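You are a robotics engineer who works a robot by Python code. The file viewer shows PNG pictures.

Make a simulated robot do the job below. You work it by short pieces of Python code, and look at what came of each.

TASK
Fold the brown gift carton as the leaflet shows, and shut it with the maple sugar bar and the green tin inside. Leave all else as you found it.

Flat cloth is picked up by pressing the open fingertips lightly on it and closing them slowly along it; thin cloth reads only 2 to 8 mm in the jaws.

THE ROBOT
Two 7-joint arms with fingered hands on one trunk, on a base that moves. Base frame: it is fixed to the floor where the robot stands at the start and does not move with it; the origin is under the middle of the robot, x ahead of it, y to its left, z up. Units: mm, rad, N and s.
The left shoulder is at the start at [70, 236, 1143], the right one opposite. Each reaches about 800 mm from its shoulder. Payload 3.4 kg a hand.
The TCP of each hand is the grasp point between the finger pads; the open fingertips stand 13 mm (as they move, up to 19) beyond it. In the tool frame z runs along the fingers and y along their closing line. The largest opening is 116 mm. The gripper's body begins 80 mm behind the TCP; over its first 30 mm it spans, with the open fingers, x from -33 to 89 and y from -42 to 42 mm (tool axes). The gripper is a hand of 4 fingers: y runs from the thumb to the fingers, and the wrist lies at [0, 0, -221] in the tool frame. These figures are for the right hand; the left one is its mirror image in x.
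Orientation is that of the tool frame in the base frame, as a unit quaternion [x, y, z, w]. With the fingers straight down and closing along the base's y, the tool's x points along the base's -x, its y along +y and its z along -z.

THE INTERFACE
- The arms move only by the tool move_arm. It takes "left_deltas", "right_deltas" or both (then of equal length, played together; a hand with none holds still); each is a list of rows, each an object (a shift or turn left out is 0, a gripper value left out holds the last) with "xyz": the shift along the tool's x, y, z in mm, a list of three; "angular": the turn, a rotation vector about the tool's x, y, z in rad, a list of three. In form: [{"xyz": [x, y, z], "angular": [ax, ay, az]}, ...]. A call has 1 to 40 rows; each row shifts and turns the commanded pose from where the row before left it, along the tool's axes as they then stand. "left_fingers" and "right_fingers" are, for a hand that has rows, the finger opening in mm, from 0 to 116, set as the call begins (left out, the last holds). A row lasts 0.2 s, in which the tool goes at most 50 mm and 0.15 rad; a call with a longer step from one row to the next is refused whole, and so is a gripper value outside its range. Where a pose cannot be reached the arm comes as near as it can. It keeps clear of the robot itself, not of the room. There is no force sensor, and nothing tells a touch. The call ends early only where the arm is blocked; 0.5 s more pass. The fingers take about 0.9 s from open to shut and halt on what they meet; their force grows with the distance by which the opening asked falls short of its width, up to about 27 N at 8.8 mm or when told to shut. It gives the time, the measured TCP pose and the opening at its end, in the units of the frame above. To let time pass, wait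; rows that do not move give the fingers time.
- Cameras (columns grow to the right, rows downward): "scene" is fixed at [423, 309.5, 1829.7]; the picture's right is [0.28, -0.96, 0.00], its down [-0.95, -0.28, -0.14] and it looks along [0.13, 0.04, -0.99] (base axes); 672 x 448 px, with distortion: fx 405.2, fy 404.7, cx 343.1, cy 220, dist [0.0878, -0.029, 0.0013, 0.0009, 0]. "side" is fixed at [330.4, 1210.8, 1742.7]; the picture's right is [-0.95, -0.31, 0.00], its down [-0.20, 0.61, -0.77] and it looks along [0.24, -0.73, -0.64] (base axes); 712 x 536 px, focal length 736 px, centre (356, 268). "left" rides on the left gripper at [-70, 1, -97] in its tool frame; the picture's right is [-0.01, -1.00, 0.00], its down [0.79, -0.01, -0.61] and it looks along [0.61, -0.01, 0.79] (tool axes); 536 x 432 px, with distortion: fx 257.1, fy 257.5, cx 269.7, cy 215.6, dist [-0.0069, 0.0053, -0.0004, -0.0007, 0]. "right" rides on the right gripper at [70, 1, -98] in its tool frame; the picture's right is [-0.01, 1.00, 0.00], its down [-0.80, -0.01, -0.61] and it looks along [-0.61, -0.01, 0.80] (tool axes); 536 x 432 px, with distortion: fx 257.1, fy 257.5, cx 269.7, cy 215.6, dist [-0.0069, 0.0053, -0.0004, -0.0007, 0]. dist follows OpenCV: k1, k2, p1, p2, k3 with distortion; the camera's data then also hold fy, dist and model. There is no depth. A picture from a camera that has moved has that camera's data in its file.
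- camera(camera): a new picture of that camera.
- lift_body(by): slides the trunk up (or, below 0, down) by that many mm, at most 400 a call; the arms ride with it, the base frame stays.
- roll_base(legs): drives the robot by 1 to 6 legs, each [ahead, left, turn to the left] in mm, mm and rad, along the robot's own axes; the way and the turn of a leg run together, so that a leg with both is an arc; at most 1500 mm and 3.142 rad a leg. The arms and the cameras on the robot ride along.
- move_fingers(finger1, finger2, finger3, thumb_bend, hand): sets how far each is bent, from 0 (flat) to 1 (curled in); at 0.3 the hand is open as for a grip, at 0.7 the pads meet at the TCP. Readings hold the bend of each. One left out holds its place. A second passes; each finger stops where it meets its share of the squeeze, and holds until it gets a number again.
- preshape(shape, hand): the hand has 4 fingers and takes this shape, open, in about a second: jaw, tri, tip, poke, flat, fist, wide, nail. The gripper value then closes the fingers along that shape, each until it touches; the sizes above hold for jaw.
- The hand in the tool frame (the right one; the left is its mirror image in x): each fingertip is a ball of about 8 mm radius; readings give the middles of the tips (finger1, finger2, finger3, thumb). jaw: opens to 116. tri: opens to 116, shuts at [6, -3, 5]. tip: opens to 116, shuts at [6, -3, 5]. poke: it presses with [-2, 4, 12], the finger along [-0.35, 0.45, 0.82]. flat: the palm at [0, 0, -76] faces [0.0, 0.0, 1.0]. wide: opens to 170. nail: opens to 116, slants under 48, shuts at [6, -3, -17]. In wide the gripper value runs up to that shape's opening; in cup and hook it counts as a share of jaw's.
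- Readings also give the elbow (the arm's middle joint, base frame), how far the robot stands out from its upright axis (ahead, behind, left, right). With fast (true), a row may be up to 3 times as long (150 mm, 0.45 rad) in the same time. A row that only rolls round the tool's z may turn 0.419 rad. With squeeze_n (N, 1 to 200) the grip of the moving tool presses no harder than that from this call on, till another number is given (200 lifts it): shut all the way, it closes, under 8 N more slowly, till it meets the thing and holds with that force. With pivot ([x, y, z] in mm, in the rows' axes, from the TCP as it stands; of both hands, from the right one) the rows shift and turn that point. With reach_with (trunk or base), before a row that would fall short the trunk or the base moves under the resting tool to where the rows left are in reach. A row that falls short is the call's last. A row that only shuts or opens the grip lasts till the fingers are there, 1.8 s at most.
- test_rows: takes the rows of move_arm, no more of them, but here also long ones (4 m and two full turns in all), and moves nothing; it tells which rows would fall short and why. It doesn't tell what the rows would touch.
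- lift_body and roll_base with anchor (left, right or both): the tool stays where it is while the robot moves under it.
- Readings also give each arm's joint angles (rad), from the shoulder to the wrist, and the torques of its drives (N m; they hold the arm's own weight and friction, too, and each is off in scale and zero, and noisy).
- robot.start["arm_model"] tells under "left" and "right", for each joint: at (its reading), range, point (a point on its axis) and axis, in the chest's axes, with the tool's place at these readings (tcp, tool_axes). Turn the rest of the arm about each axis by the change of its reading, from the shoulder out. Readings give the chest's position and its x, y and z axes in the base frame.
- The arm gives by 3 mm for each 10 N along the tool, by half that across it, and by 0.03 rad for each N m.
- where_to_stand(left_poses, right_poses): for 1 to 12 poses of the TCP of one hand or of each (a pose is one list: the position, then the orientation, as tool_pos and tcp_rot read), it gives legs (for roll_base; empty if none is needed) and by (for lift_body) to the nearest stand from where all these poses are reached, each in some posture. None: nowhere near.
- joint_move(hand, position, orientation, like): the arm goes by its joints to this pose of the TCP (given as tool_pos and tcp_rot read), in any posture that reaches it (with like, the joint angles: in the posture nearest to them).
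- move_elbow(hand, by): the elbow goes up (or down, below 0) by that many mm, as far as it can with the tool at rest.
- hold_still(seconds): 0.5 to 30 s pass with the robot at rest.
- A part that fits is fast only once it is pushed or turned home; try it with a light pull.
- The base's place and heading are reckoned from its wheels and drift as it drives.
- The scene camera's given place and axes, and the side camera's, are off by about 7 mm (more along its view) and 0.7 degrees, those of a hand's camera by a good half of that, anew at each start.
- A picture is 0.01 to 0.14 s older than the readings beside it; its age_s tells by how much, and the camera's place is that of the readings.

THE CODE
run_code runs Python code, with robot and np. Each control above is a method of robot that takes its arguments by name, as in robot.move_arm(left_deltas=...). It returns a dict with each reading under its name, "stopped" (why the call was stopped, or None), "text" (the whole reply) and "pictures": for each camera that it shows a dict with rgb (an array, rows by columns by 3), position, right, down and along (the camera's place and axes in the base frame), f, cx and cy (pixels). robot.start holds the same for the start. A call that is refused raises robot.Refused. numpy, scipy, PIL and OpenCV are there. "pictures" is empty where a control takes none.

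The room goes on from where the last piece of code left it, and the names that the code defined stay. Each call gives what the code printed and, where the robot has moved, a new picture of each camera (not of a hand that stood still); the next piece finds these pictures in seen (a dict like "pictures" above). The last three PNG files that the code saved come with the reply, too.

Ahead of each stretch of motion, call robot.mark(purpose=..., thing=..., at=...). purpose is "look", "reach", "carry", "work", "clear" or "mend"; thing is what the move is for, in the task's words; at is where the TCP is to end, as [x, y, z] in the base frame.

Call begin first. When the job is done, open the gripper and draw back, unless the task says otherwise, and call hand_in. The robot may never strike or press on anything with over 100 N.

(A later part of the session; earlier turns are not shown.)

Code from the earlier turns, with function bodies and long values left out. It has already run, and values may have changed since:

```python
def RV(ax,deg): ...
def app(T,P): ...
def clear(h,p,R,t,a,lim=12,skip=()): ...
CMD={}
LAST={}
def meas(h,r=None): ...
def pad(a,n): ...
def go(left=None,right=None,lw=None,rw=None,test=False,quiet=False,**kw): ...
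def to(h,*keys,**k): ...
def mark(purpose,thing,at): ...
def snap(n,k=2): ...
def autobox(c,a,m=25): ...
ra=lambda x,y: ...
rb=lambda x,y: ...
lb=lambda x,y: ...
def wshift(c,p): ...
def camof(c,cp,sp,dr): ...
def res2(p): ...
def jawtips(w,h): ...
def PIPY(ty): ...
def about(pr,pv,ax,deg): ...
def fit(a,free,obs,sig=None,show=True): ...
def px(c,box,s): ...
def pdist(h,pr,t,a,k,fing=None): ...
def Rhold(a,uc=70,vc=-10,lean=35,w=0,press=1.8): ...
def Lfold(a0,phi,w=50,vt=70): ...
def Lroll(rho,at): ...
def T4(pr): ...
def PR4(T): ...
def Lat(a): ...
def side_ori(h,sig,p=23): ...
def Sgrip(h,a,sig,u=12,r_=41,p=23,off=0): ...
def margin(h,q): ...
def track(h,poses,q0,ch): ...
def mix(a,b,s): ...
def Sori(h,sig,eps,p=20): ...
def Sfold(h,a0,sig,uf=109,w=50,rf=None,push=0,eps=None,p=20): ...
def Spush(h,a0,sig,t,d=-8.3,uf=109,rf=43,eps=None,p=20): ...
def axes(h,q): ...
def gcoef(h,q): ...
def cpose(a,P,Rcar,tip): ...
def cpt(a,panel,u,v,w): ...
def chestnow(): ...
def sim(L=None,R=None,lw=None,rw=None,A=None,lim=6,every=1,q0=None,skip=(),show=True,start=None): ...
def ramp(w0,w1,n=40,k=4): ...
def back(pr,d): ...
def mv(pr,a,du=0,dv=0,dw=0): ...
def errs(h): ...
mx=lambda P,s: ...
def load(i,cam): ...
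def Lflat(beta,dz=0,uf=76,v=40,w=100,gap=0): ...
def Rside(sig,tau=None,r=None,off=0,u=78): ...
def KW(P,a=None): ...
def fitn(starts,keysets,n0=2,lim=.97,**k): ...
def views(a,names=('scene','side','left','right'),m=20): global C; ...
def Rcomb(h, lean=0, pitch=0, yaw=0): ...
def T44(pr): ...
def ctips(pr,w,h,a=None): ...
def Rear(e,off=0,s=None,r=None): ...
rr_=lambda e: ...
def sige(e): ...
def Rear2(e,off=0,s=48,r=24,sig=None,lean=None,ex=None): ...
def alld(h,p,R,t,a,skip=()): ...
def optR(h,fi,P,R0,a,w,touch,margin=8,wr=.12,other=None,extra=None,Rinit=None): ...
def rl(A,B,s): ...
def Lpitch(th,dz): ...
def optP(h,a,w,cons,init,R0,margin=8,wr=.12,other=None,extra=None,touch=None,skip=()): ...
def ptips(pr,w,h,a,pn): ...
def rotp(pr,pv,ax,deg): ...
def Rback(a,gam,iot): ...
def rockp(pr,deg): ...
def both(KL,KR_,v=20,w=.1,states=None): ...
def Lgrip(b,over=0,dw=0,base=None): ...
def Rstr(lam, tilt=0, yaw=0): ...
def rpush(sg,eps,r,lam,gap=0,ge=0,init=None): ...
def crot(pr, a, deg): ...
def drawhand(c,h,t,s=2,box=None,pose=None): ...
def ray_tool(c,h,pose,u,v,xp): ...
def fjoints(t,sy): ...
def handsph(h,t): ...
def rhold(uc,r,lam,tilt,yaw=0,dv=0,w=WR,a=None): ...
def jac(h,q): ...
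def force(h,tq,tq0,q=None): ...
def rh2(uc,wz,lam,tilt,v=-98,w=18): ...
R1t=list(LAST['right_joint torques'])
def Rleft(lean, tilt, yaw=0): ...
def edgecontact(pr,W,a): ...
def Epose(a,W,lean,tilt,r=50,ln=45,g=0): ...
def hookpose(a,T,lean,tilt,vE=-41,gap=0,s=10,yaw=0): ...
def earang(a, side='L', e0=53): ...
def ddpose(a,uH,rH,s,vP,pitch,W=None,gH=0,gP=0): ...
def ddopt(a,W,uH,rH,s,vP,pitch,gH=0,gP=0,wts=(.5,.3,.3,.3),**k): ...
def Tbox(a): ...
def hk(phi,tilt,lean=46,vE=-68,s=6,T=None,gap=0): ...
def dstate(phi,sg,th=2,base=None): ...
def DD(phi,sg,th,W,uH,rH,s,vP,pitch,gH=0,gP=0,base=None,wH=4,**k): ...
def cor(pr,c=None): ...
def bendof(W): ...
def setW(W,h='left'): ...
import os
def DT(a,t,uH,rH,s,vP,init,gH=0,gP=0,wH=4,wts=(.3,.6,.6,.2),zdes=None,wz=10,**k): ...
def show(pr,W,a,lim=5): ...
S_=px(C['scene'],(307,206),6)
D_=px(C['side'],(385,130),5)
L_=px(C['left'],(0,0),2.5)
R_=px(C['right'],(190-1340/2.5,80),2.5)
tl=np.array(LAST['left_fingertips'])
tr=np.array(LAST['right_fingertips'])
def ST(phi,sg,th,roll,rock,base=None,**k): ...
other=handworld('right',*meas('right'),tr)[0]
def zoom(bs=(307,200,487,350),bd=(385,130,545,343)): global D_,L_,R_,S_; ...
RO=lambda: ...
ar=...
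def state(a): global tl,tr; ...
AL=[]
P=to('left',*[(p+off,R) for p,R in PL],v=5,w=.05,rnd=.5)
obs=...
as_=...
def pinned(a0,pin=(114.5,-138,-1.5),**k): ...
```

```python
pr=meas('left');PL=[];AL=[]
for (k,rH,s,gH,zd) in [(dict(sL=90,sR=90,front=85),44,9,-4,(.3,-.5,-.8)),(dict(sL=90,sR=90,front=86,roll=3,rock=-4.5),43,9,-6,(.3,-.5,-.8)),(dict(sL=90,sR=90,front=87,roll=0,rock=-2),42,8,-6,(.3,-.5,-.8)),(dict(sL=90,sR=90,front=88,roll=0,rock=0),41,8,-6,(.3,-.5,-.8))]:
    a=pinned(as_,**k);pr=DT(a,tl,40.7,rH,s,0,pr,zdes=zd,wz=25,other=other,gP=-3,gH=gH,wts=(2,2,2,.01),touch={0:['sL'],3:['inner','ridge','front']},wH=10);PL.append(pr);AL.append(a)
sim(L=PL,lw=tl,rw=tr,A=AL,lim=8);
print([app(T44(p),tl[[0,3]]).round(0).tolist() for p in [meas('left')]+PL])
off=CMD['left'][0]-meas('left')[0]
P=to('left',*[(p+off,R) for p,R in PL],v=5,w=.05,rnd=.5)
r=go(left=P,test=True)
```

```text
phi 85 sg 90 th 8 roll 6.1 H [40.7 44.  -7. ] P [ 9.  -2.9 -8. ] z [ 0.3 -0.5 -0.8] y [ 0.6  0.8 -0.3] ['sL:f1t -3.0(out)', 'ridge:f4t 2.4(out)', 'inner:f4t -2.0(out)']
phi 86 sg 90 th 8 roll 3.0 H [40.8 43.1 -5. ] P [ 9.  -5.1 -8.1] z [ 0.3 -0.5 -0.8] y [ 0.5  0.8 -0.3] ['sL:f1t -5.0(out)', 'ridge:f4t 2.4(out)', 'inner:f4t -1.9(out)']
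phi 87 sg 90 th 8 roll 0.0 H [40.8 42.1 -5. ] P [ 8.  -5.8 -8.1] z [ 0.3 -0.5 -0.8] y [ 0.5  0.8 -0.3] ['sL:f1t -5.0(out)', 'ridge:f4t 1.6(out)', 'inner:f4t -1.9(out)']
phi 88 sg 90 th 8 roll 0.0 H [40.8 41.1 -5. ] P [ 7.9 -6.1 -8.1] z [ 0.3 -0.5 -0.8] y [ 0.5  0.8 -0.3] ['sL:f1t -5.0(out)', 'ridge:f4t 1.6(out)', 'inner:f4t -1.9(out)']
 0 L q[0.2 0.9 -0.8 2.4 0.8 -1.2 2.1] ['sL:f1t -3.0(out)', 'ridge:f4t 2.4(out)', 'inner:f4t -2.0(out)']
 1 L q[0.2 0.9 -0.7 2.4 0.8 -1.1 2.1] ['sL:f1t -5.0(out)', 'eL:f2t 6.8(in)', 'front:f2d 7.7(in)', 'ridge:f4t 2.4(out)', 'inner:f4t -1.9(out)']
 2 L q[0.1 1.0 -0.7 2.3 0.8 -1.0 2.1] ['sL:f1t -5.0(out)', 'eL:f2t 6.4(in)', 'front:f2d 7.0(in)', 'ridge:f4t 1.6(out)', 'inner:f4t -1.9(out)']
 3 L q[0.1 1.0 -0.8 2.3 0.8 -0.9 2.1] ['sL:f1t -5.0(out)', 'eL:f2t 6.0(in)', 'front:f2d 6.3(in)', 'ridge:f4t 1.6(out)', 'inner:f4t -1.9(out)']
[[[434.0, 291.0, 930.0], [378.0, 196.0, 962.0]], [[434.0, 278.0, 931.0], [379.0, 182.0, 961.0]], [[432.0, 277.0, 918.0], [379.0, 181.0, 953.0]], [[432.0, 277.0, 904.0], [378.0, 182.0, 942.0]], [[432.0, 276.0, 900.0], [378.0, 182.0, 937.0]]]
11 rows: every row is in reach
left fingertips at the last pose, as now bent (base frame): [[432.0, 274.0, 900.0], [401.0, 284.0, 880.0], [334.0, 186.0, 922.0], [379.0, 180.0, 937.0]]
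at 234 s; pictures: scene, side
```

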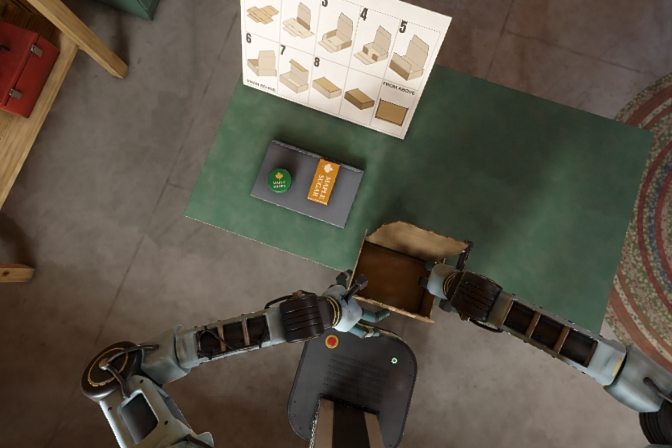

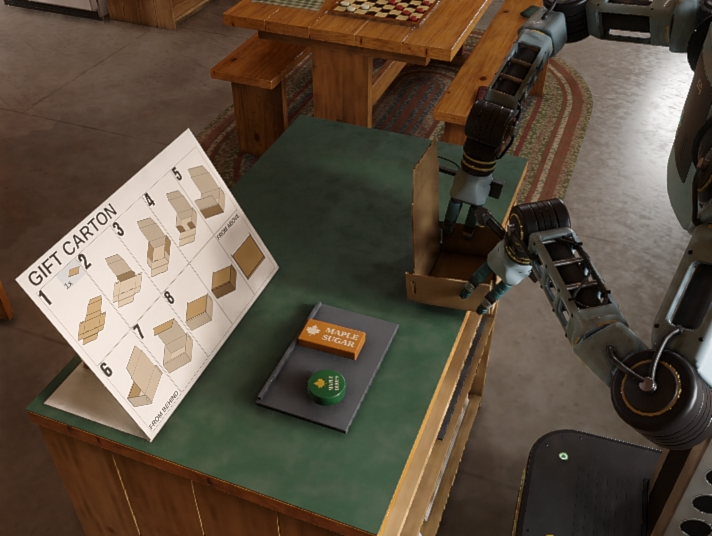

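```python
mark('work','side walls of the carton',P[-1][0])
go(left=P)
print(force('right',LAST['right_joint torques'],R1t))
views(AL[-1]);os.rename('b.png','c.png');zoom()
```

```text
t 236.6 stopped None
left [382.8 235.  916.3] err (array([0.31, 4.03, 0.75]), array([ 0.61, -0.59,  0.88])) w 111.8 q [0.058, 0.97, -0.74, 2.358, 0.73, -0.963, 2.094] tq [4.49, 0.35, 1.84, 6.49, 0.76, 1.45, -0.06] 
   tips [[-19.7, 65.5, 3.7], [19.5, 63.6, 4.7], [19.4, -62.9, 4.5], [-26.2, -49.3, 8.7]] bend [0.3, 0.32, 0.32, 0.32] elbow [139.9, 600.1, 1106.0]
right [482.7 101.8 911.8] err (array([ 0.56, -3.34,  1.79]), array([-0.52, -0.84,  0.05])) w 4.9 q [1.471, 0.483, -1.906, 1.798, -1.887, 1.103, -0.126] tq [12.04, -4.61, 10.66, 5.29, 1.04, -3.08, 0.14] 
   tips [[18.7, 9.6, 2.1], [-19.0, 11.6, 2.5], [-18.4, -1.7, 2.6], [18.4, -2.7, 1.3]] bend [0.7, 0.69, 0.73, 0.74] elbow [361.1, -190.6, 1241.4]
(array([-4.6,  8.5, -1.2]), array([586., -57., -12.]), array([ 0.1,  1.1, -0.2,  0.4, -0. , -0.1, -0. ]))
scene (329, 209, 478, 340) 5.235
side (386, 123, 534, 344) 3.529
at 237 s; pictures: scene, left, side, c.png, a.png, b.png
```

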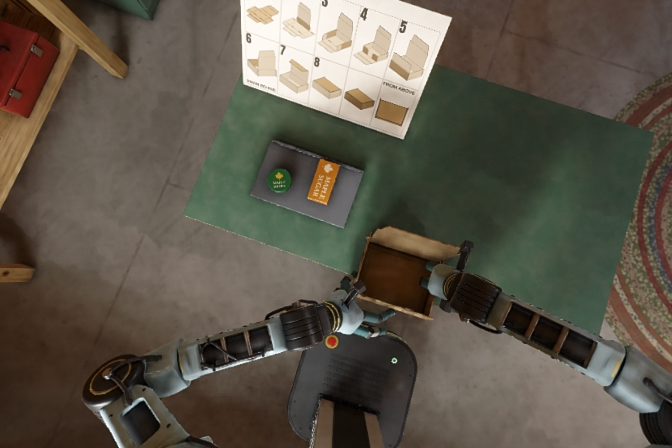

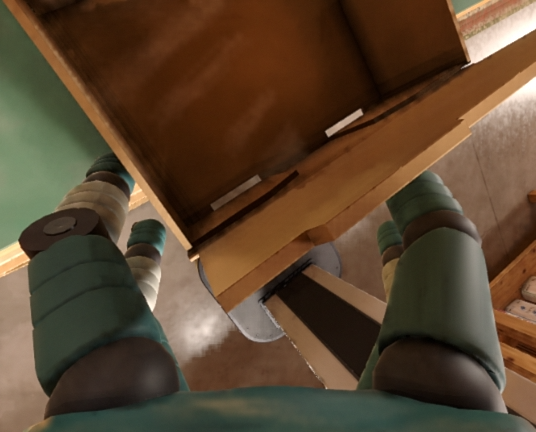

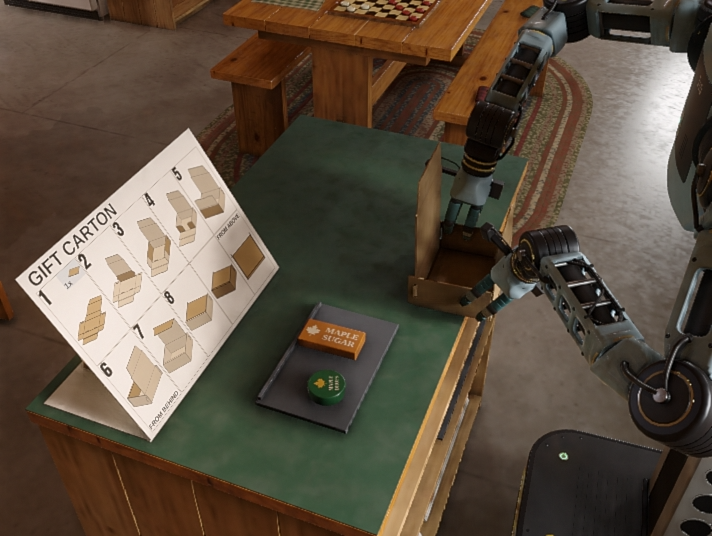

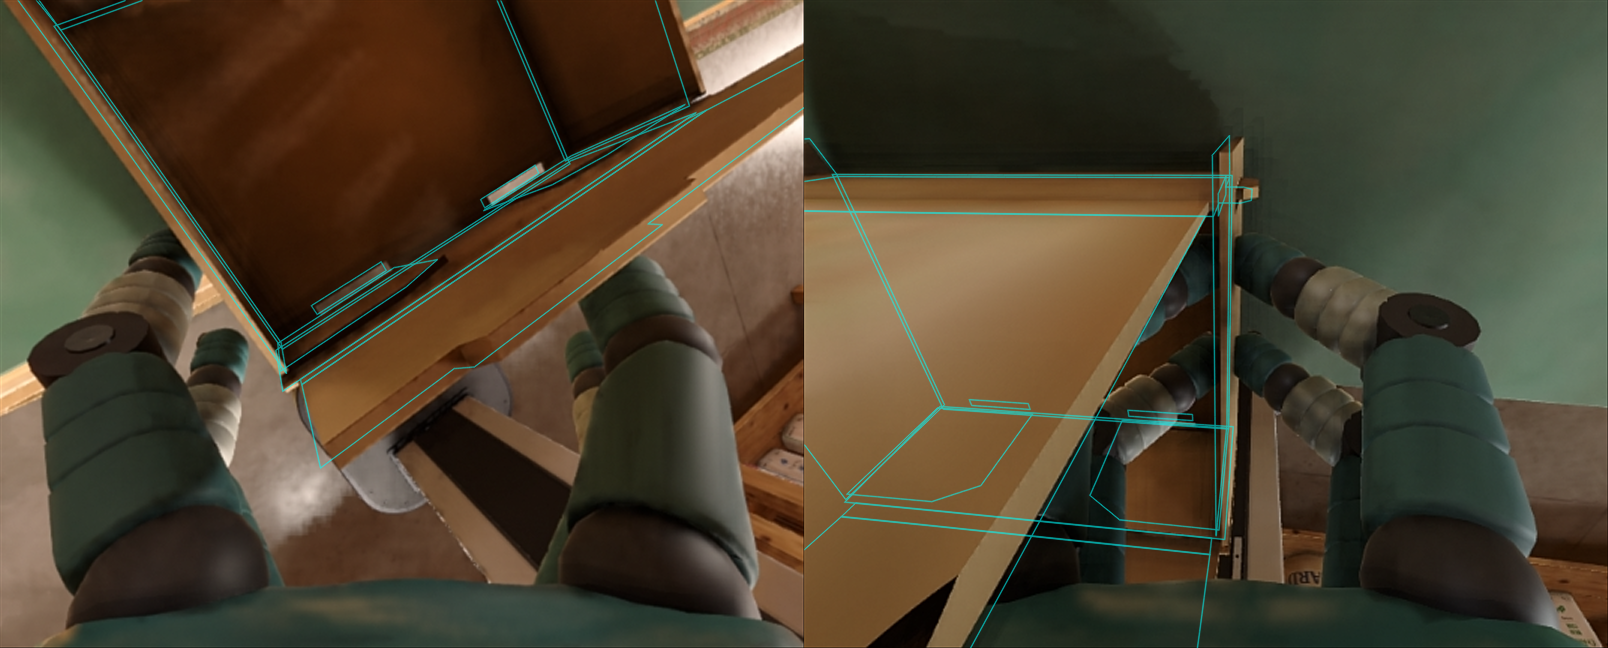

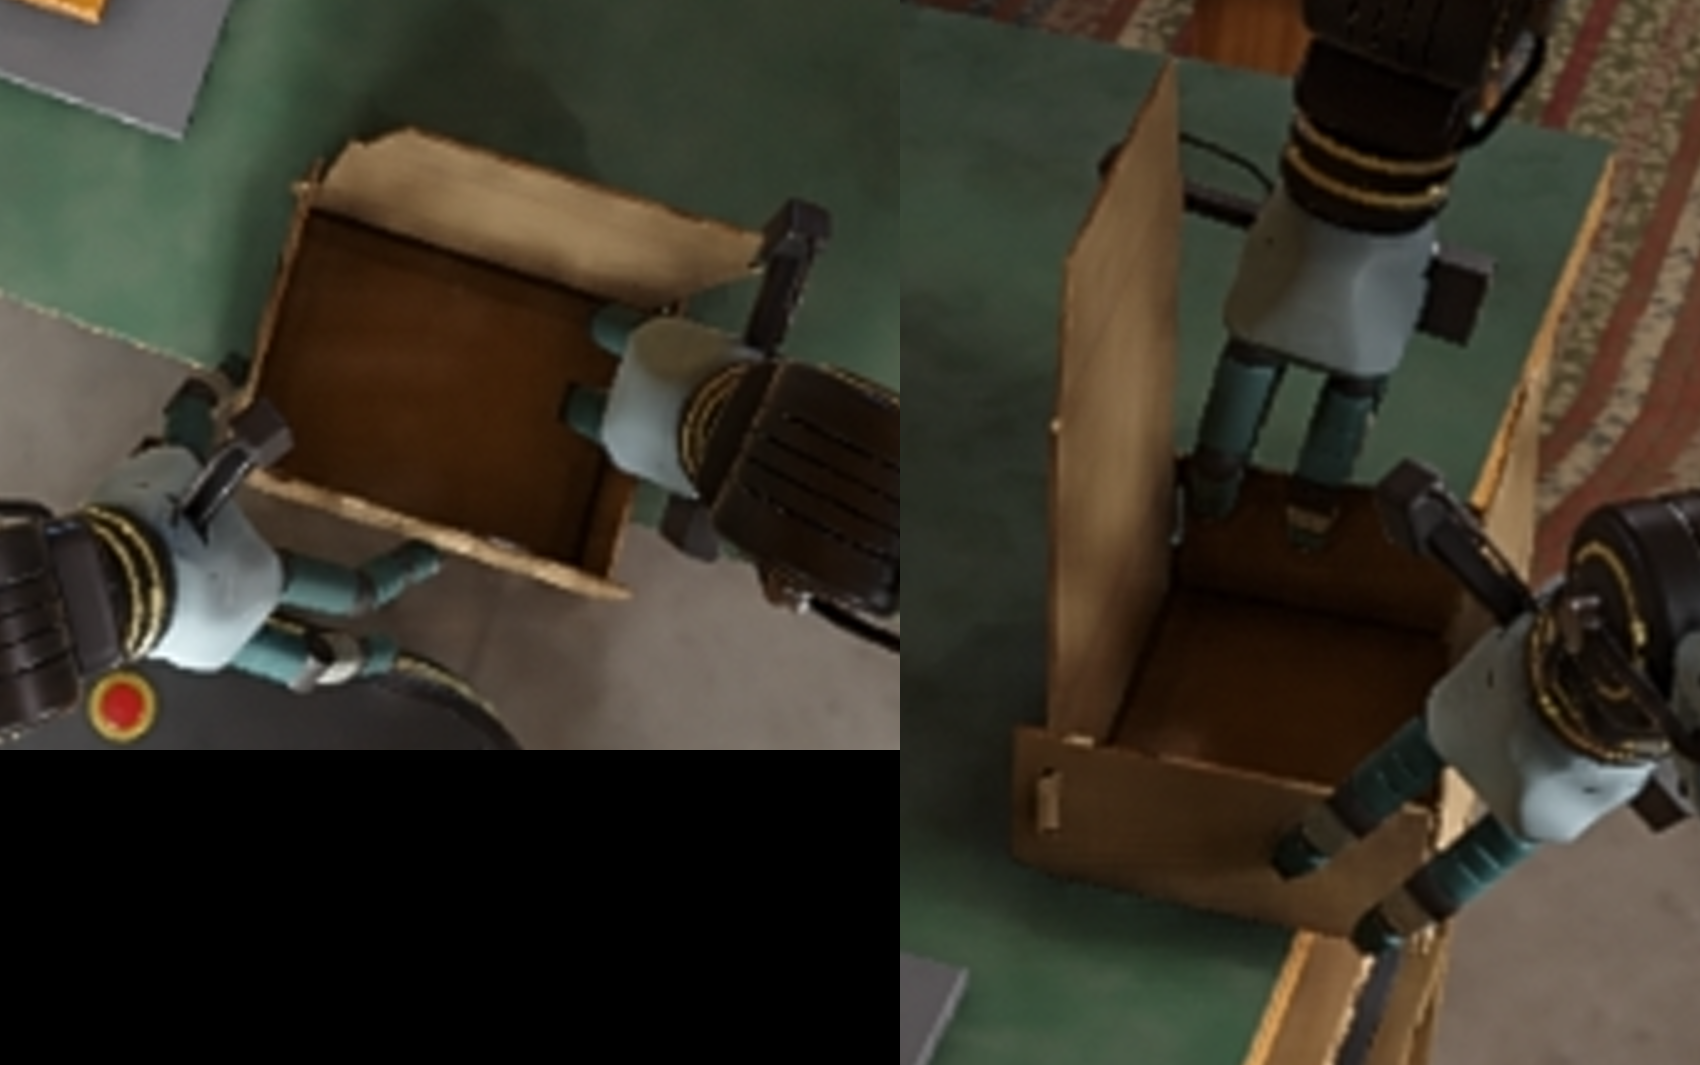

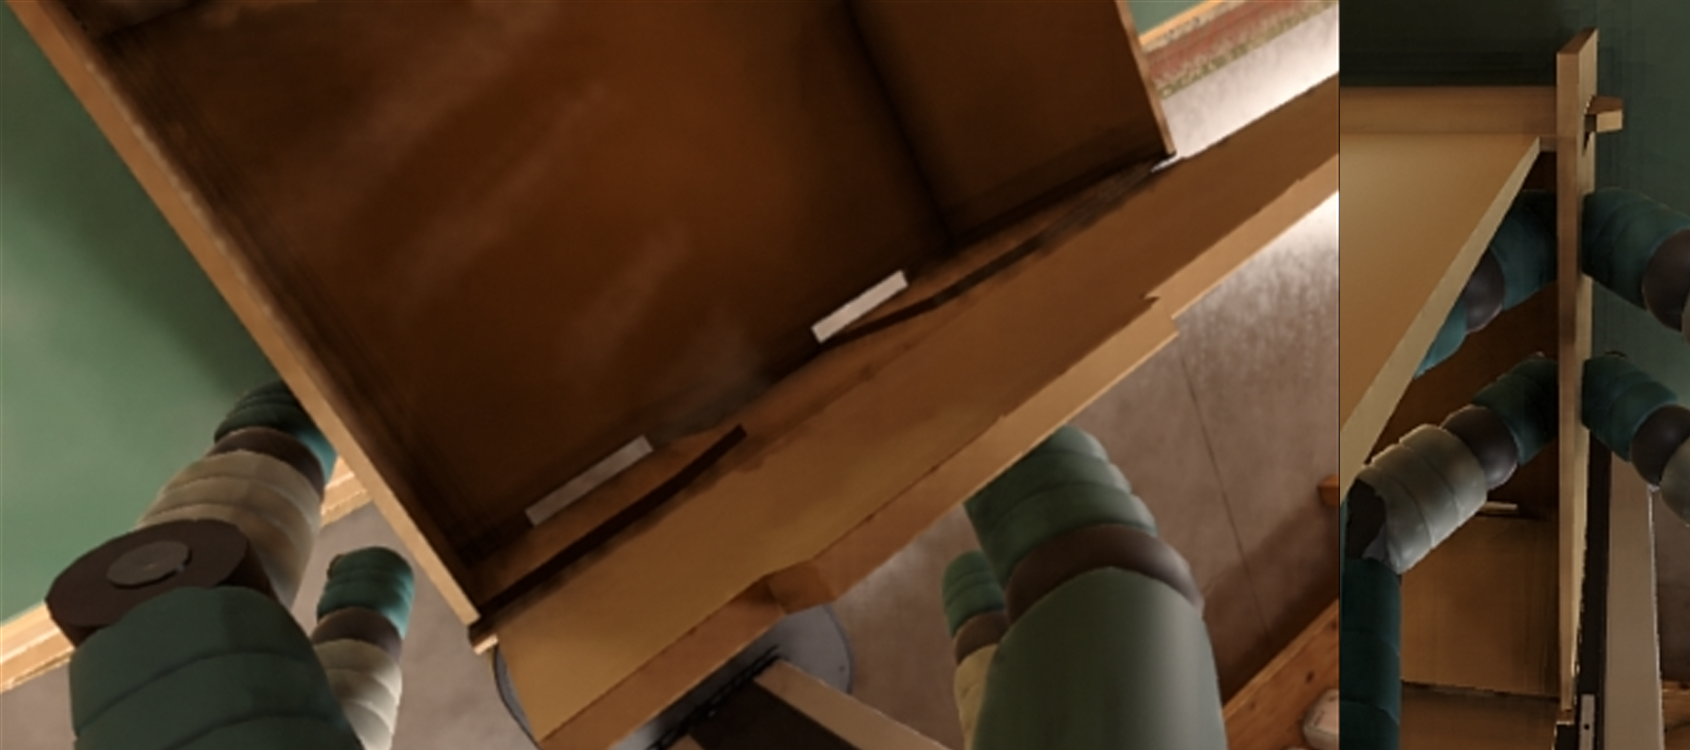

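```python
obs=[S_('sLb',320,160),S_('BL',313,209),S_('inR',630,595),S_('lidL',353,144),S_('tuckL',412,128),
D_('sLb',1015,730),D_('BR',1174,587),D_('lidL',1054,426),D_('tuckL',1068,264),D_('tuckR',1171,59),D_('sLf',1431,810),D_(('sL',145,90,-3),1013,855),
L_(('sL',.8,149.5,0),478,615),L_(('front',-65,88.5,0),471,642),L_(('sR',.8,-149.5,-1.5),1170,152),L_('slotL',589,480),L_('slotR',859,306),L_(('inner',-133,82,0),538,742),
R_(('sR',145,-150,0),1558,53),R_(('sR',.8,-149.5,0),1560,693),R_(('sR',145,-90,-3),1595,28),R_(('lid',194,-83,-3),1537,133)]
at={**AL[-1],'rock':-1}
at=fit(at,['x','y','z','yaw','roll','rock','sL','sR','front','ridge','inner','back','lid'],obs,sig={'z':1,'ridge':3,'inner':3,'back':1,'lid':3,'sL':1,'sR':1})
state(at)
print('holder axes',(Tbox(at)[:3,:3].T@meas('right')[1]).round(2))
```

```text
{'x': '387.4+-0.7', 'y': '186.2+-0.8', 'z': '859.6+-0.7', 'yaw': '-1.3+-0.1', 'roll': '0.4+-0.2', 'rock': '-1.5+-0.3', 'sL': '89.6+-0.3', 'sR': '89.1+-0.4', 'front': '89.0+-0.3', 'ridge': '3.0+-2.1', 'inner': '3.2+-2.3', 'back': '89.2+-0.3', 'lid': '-2.4+-0.5'} cam shifts [-0.2  0.1 -0.1  0.  -0.3  0.2  1.1  0.3  0.  -0.1  0.8 -2.1]
[('sLb', [0.4, -0.2]), ('BL', [-1.8, -1.3]), ('inR', [1.2, 0.5]), ('lidL', [-0.2, -1.3]), ('tuckL', [0.1, 0.5]), ('sLb', [0.4, -0.7]), ('BR', [-1.1, 0.4]), ('lidL', [-0.9, 1.0]), ('tuckL', [0.2, -0.9]), ('tuckR', [0.2, 0.0]), ('sLf', [1.1, 0.5]), (('sL', 145, 90, -3), [-0.4, 1.3]), (('sL', 0.8, 149.5, 0), [0.1, 0.2]), (('front', -65, 88.5, 0), [0.4, -0.2]), (('sR', 0.8, -149.5, -1.5), [0.1, 0.4]), ('slotL', [0.2, -1.1]), ('slotR', [-0.2, -0.3]), (('inner', -133, 82, 0), [-0.2, 0.1]), (('sR', 145, -150, 0), [0.1, -0.5]), (('sR', 0.8, -149.5, 0), [-0.2, 0.3]), (('sR', 145, -90, -3), [-2.6, 0.6]), (('lid', 194, -83, -3), [0.7, 0.0])]
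L on sL [[43.3, 126.2, -8.1], [11.6, 105.3, -18.1]] L on inner [[-56.5, 2.4, -50.5], [-77.2, -2.7, -7.7]]
R on sR [[114.6, -138.4, -5.5], [77.5, -131.8, -7.1], [78.1, -132.8, 6.2], [114.2, -140.1, 6.7]]
['sL:f1t -1.9(out)', 'front:f4t 5.1(out)', 'ridge:f4t -0.5(out)', 'inner:f4t -2.3(out)'] ['back:f4t 8.6(in)', 'lid:cam -6.5(out)', 'tuck:cam 5.9(out)', 'sR:f1t -4.5(out)']
corner heights [('BR', 856.6), ('BRs', 862.2), ('BL', 857.8), ('FR', 860.0), ('FL', 861.2)]
holder axes [[ 1.   0.   0.2]
 [-0.  -1.   0.1]
 [ 0.2 -0.1 -1. ]]
at 237 s; pictures: none, as the robot has not moved
```

```python
Rb=Tbox(at)[:3,:3];pin=app(T44(meas('right')),(tr[0]+tr[3])/2)
def rotabout(pr,p,ax,deg):
    R=RV(ax,deg);return p+R@(pr[0]-p),R@pr[1]
for dt in (0,4,8,10):
    prR=rotabout(meas('right'),pin,Rb[:,1],dt)
    row=[]
    for phi in (90,86):
      for share in (.5,1.):
        m=[]
        for th in range(30,130,5):
            rg=min(90,th*share);a={**at,'front':phi,'ridge':rg,'inner':th-rg}
            D,S,N=alld('right',*prR,tr,a);i=D['inner'].argmin();m.append((round(D['inner'][i],1),th,str(N[i])))
        row.append((phi,share,min(m)))
    print(dt,[(p,s,float(x[0]),x[1],x[2]) for p,s,x in row],clear('right',*prR,tr,at,8),ptips(prR,tr,'right',at,'sR')[1])
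```

```text
0 [(90, 0.5, -4.8, 75, 'f3p'), (90, 1.0, -6.1, 75, 'f3m'), (86, 0.5, -0.4, 80, 'f3p'), (86, 1.0, -1.8, 80, 'f3m')] ['lid:cam -6.5(out)', 'tuck:cam 5.9(out)', 'sR:f1t -4.5(out)'] [  77.5 -131.8   -7.1]
4 [(90, 0.5, -2.4, 85, 'f3m'), (90, 1.0, -4.1, 80, 'f3m'), (86, 0.5, 2.2, 85, 'f3m'), (86, 1.0, 0.3, 85, 'f3m')] ['lid:cam -2.0(out)', 'sR:f1t -4.5(out)'] [  77.  -134.4   -7. ]
8 [(90, 0.5, -0.7, 85, 'f3m'), (90, 1.0, -2.1, 85, 'f3m'), (86, 0.5, 3.8, 90, 'f3m'), (86, 1.0, 2.1, 85, 'f3m')] ['lid:cam 2.6(out)', 'sR:f1t -4.5(out)'] [  76.8 -137.    -7. ]
10 [(90, 0.5, 0.2, 85, 'f3m'), (90, 1.0, -1.4, 85, 'f3m'), (86, 0.5, 4.8, 90, 'f3m'), (86, 1.0, 2.9, 90, 'f3m')] ['back:f4m 7.6(in)', 'lid:cam 2.6(in)', 'tuck:wrist 4.7(in)', 'sR:f1t -4.5(out)'] [  76.7 -138.3   -7. ]
at 237 s; pictures: none, as the robot has not moved
```

```python
pinF=app(T44(meas('right')),(tr[1]+tr[2])/2)
for dt,dz in ((8,0),(10,0),(10,2),(12,0),(12,2),(14,1)):
    prR=rotabout(meas('right'),pinF,Rb[:,1],dt);prR=(prR[0]+[0,0,dz],prR[1])
    row=[]
    for phi in (90,):
      for share in (.5,1.):
        m=[]
        for th in range(30,130,5):
            rg=min(90,th*share);a={**at,'front':phi,'ridge':rg,'inner':th-rg}
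            D,S,N=alld('right',*prR,tr,a);i=D['inner'].argmin();m.append((round(D['inner'][i],1),th,str(N[i])))
        row.append((phi,share,min(m)))
    print(dt,dz,[(p,s,float(x[0]),x[1],x[2]) for p,s,x in row],clear('right',*prR,tr,at,12),ptips(prR,tr,'right',at,'sR')[:2,:2].tolist())
prR=rotabout(CMD['right'],pinF,Rb[:,1],10);sim(R=[prR],lw=tl,rw=tr,A=at)
```

```text
8 0 [(90, 0.5, -0.5, 90, 'f3m'), (90, 1.0, -2.3, 85, 'f3m')] ['back:f4m 7.0(in)', 'lid:cam 2.8(out)', 'tuck:wrist 6.8(in)', 'sR:f1t -4.4(out)'] [[115.1, -133.3], [77.4, -131.8]]
10 0 [(90, 0.5, 0.3, 90, 'f3m'), (90, 1.0, -1.5, 85, 'f3m')] ['back:f4m 6.3(in)', 'lid:cam 2.4(in)', 'tuck:wrist 1.1(in)', 'sR:f1t -4.3(out)'] [[115.1, -132.0], [77.4, -131.9]]
10 2 [(90, 0.5, 0.6, 90, 'f3m'), (90, 1.0, -1.4, 85, 'f3m')] ['back:f4m 6.6(in)', 'lid:cam 2.4(in)', 'tuck:wrist 2.0(in)', 'sR:f1t -4.4(out)'] [[115.1, -134.0], [77.3, -133.9]]
12 0 [(90, 0.5, 1.1, 90, 'f3m'), (90, 1.0, -0.7, 85, 'f3m')] ['back:f4m 5.6(in)', 'lid:body 0.7(in)', 'tuck:wrist -4.2(in)', 'sR:f1t -4.3(out)'] [[115.1, -130.7], [77.4, -131.9]]
12 2 [(90, 0.5, 1.4, 90, 'f3m'), (90, 1.0, -0.6, 85, 'f3m')] ['back:f4m 5.9(in)', 'lid:body 0.8(in)', 'tuck:wrist -3.2(in)', 'sR:f1t -4.4(out)'] [[115.0, -132.7], [77.3, -133.9]]
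14 1 [(90, 0.5, 2.0, 90, 'f3m'), (90, 1.0, 0.1, 85, 'f3m')] ['back:f4m 5.0(in)', 'lid:body -3.6(in)', 'tuck:wrist -8.4(in)', 'sR:f1t -4.3(out)'] [[115.0, -130.4], [77.3, -132.9]]
 0 R q[1.4 0.4 -1.8 1.6 -1.6 1.2 -0.3] ['lid:cam -0.0(in)', 'tuck:wrist -2.2(in)', 'sR:f1t -7.6(out)']
at 237 s; pictures: none, as the robot has not moved
```

```python
prR=rotabout(CMD['right'],pinF,Rb[:,1],10);prR=(prR[0]+[0,0,-2.],prR[1])
P=to('right',prR,v=3,w=.04)
mark('work','right side wall of the carton',P[-1][0])
go(right=P)
views({**at,'rock':0});os.rename('b.png','c.png');zoom()
```

```text
t 238.3 stopped None
left [382.5 235.4 916.2] err (array([0.01, 4.43, 0.65]), array([ 0.61, -0.59,  0.88])) w 111.1 q [0.059, 0.969, -0.74, 2.354, 0.728, -0.963, 2.093] tq [3.93, -0.4, 1.05, 7.41, 1.09, 1.56, -0.07] 
   tips [[-18.3, 64.9, 4.0], [19.5, 63.6, 4.7], [19.4, -62.9, 4.5], [-26.1, -47.4, 8.9]] bend [0.31, 0.32, 0.32, 0.33] elbow [139.1, 600.4, 1105.4]
right [483.9 101.9 909.7] err (array([ 1.39, -3.26,  4.79]), array([-0.37, -1.99, -0.2 ])) w 5.4 q [1.44, 0.45, -1.854, 1.644, -1.67, 1.155, -0.307] tq [6.24, -5.68, 5.43, 4.05, 1.66, -2.29, 0.07] 
   tips [[18.7, 9.6, 2.1], [-19.0, 11.6, 2.5], [-18.6, -1.4, 1.2], [18.6, -1.8, 2.7]] bend [0.7, 0.68, 0.74, 0.75] elbow [366.4, -181.8, 1229.5]
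scene (330, 209, 479, 340) 5.235
side (387, 122, 534, 343) 3.529
at 238 s; pictures: scene, right, side, c.png, a.png, b.png
```

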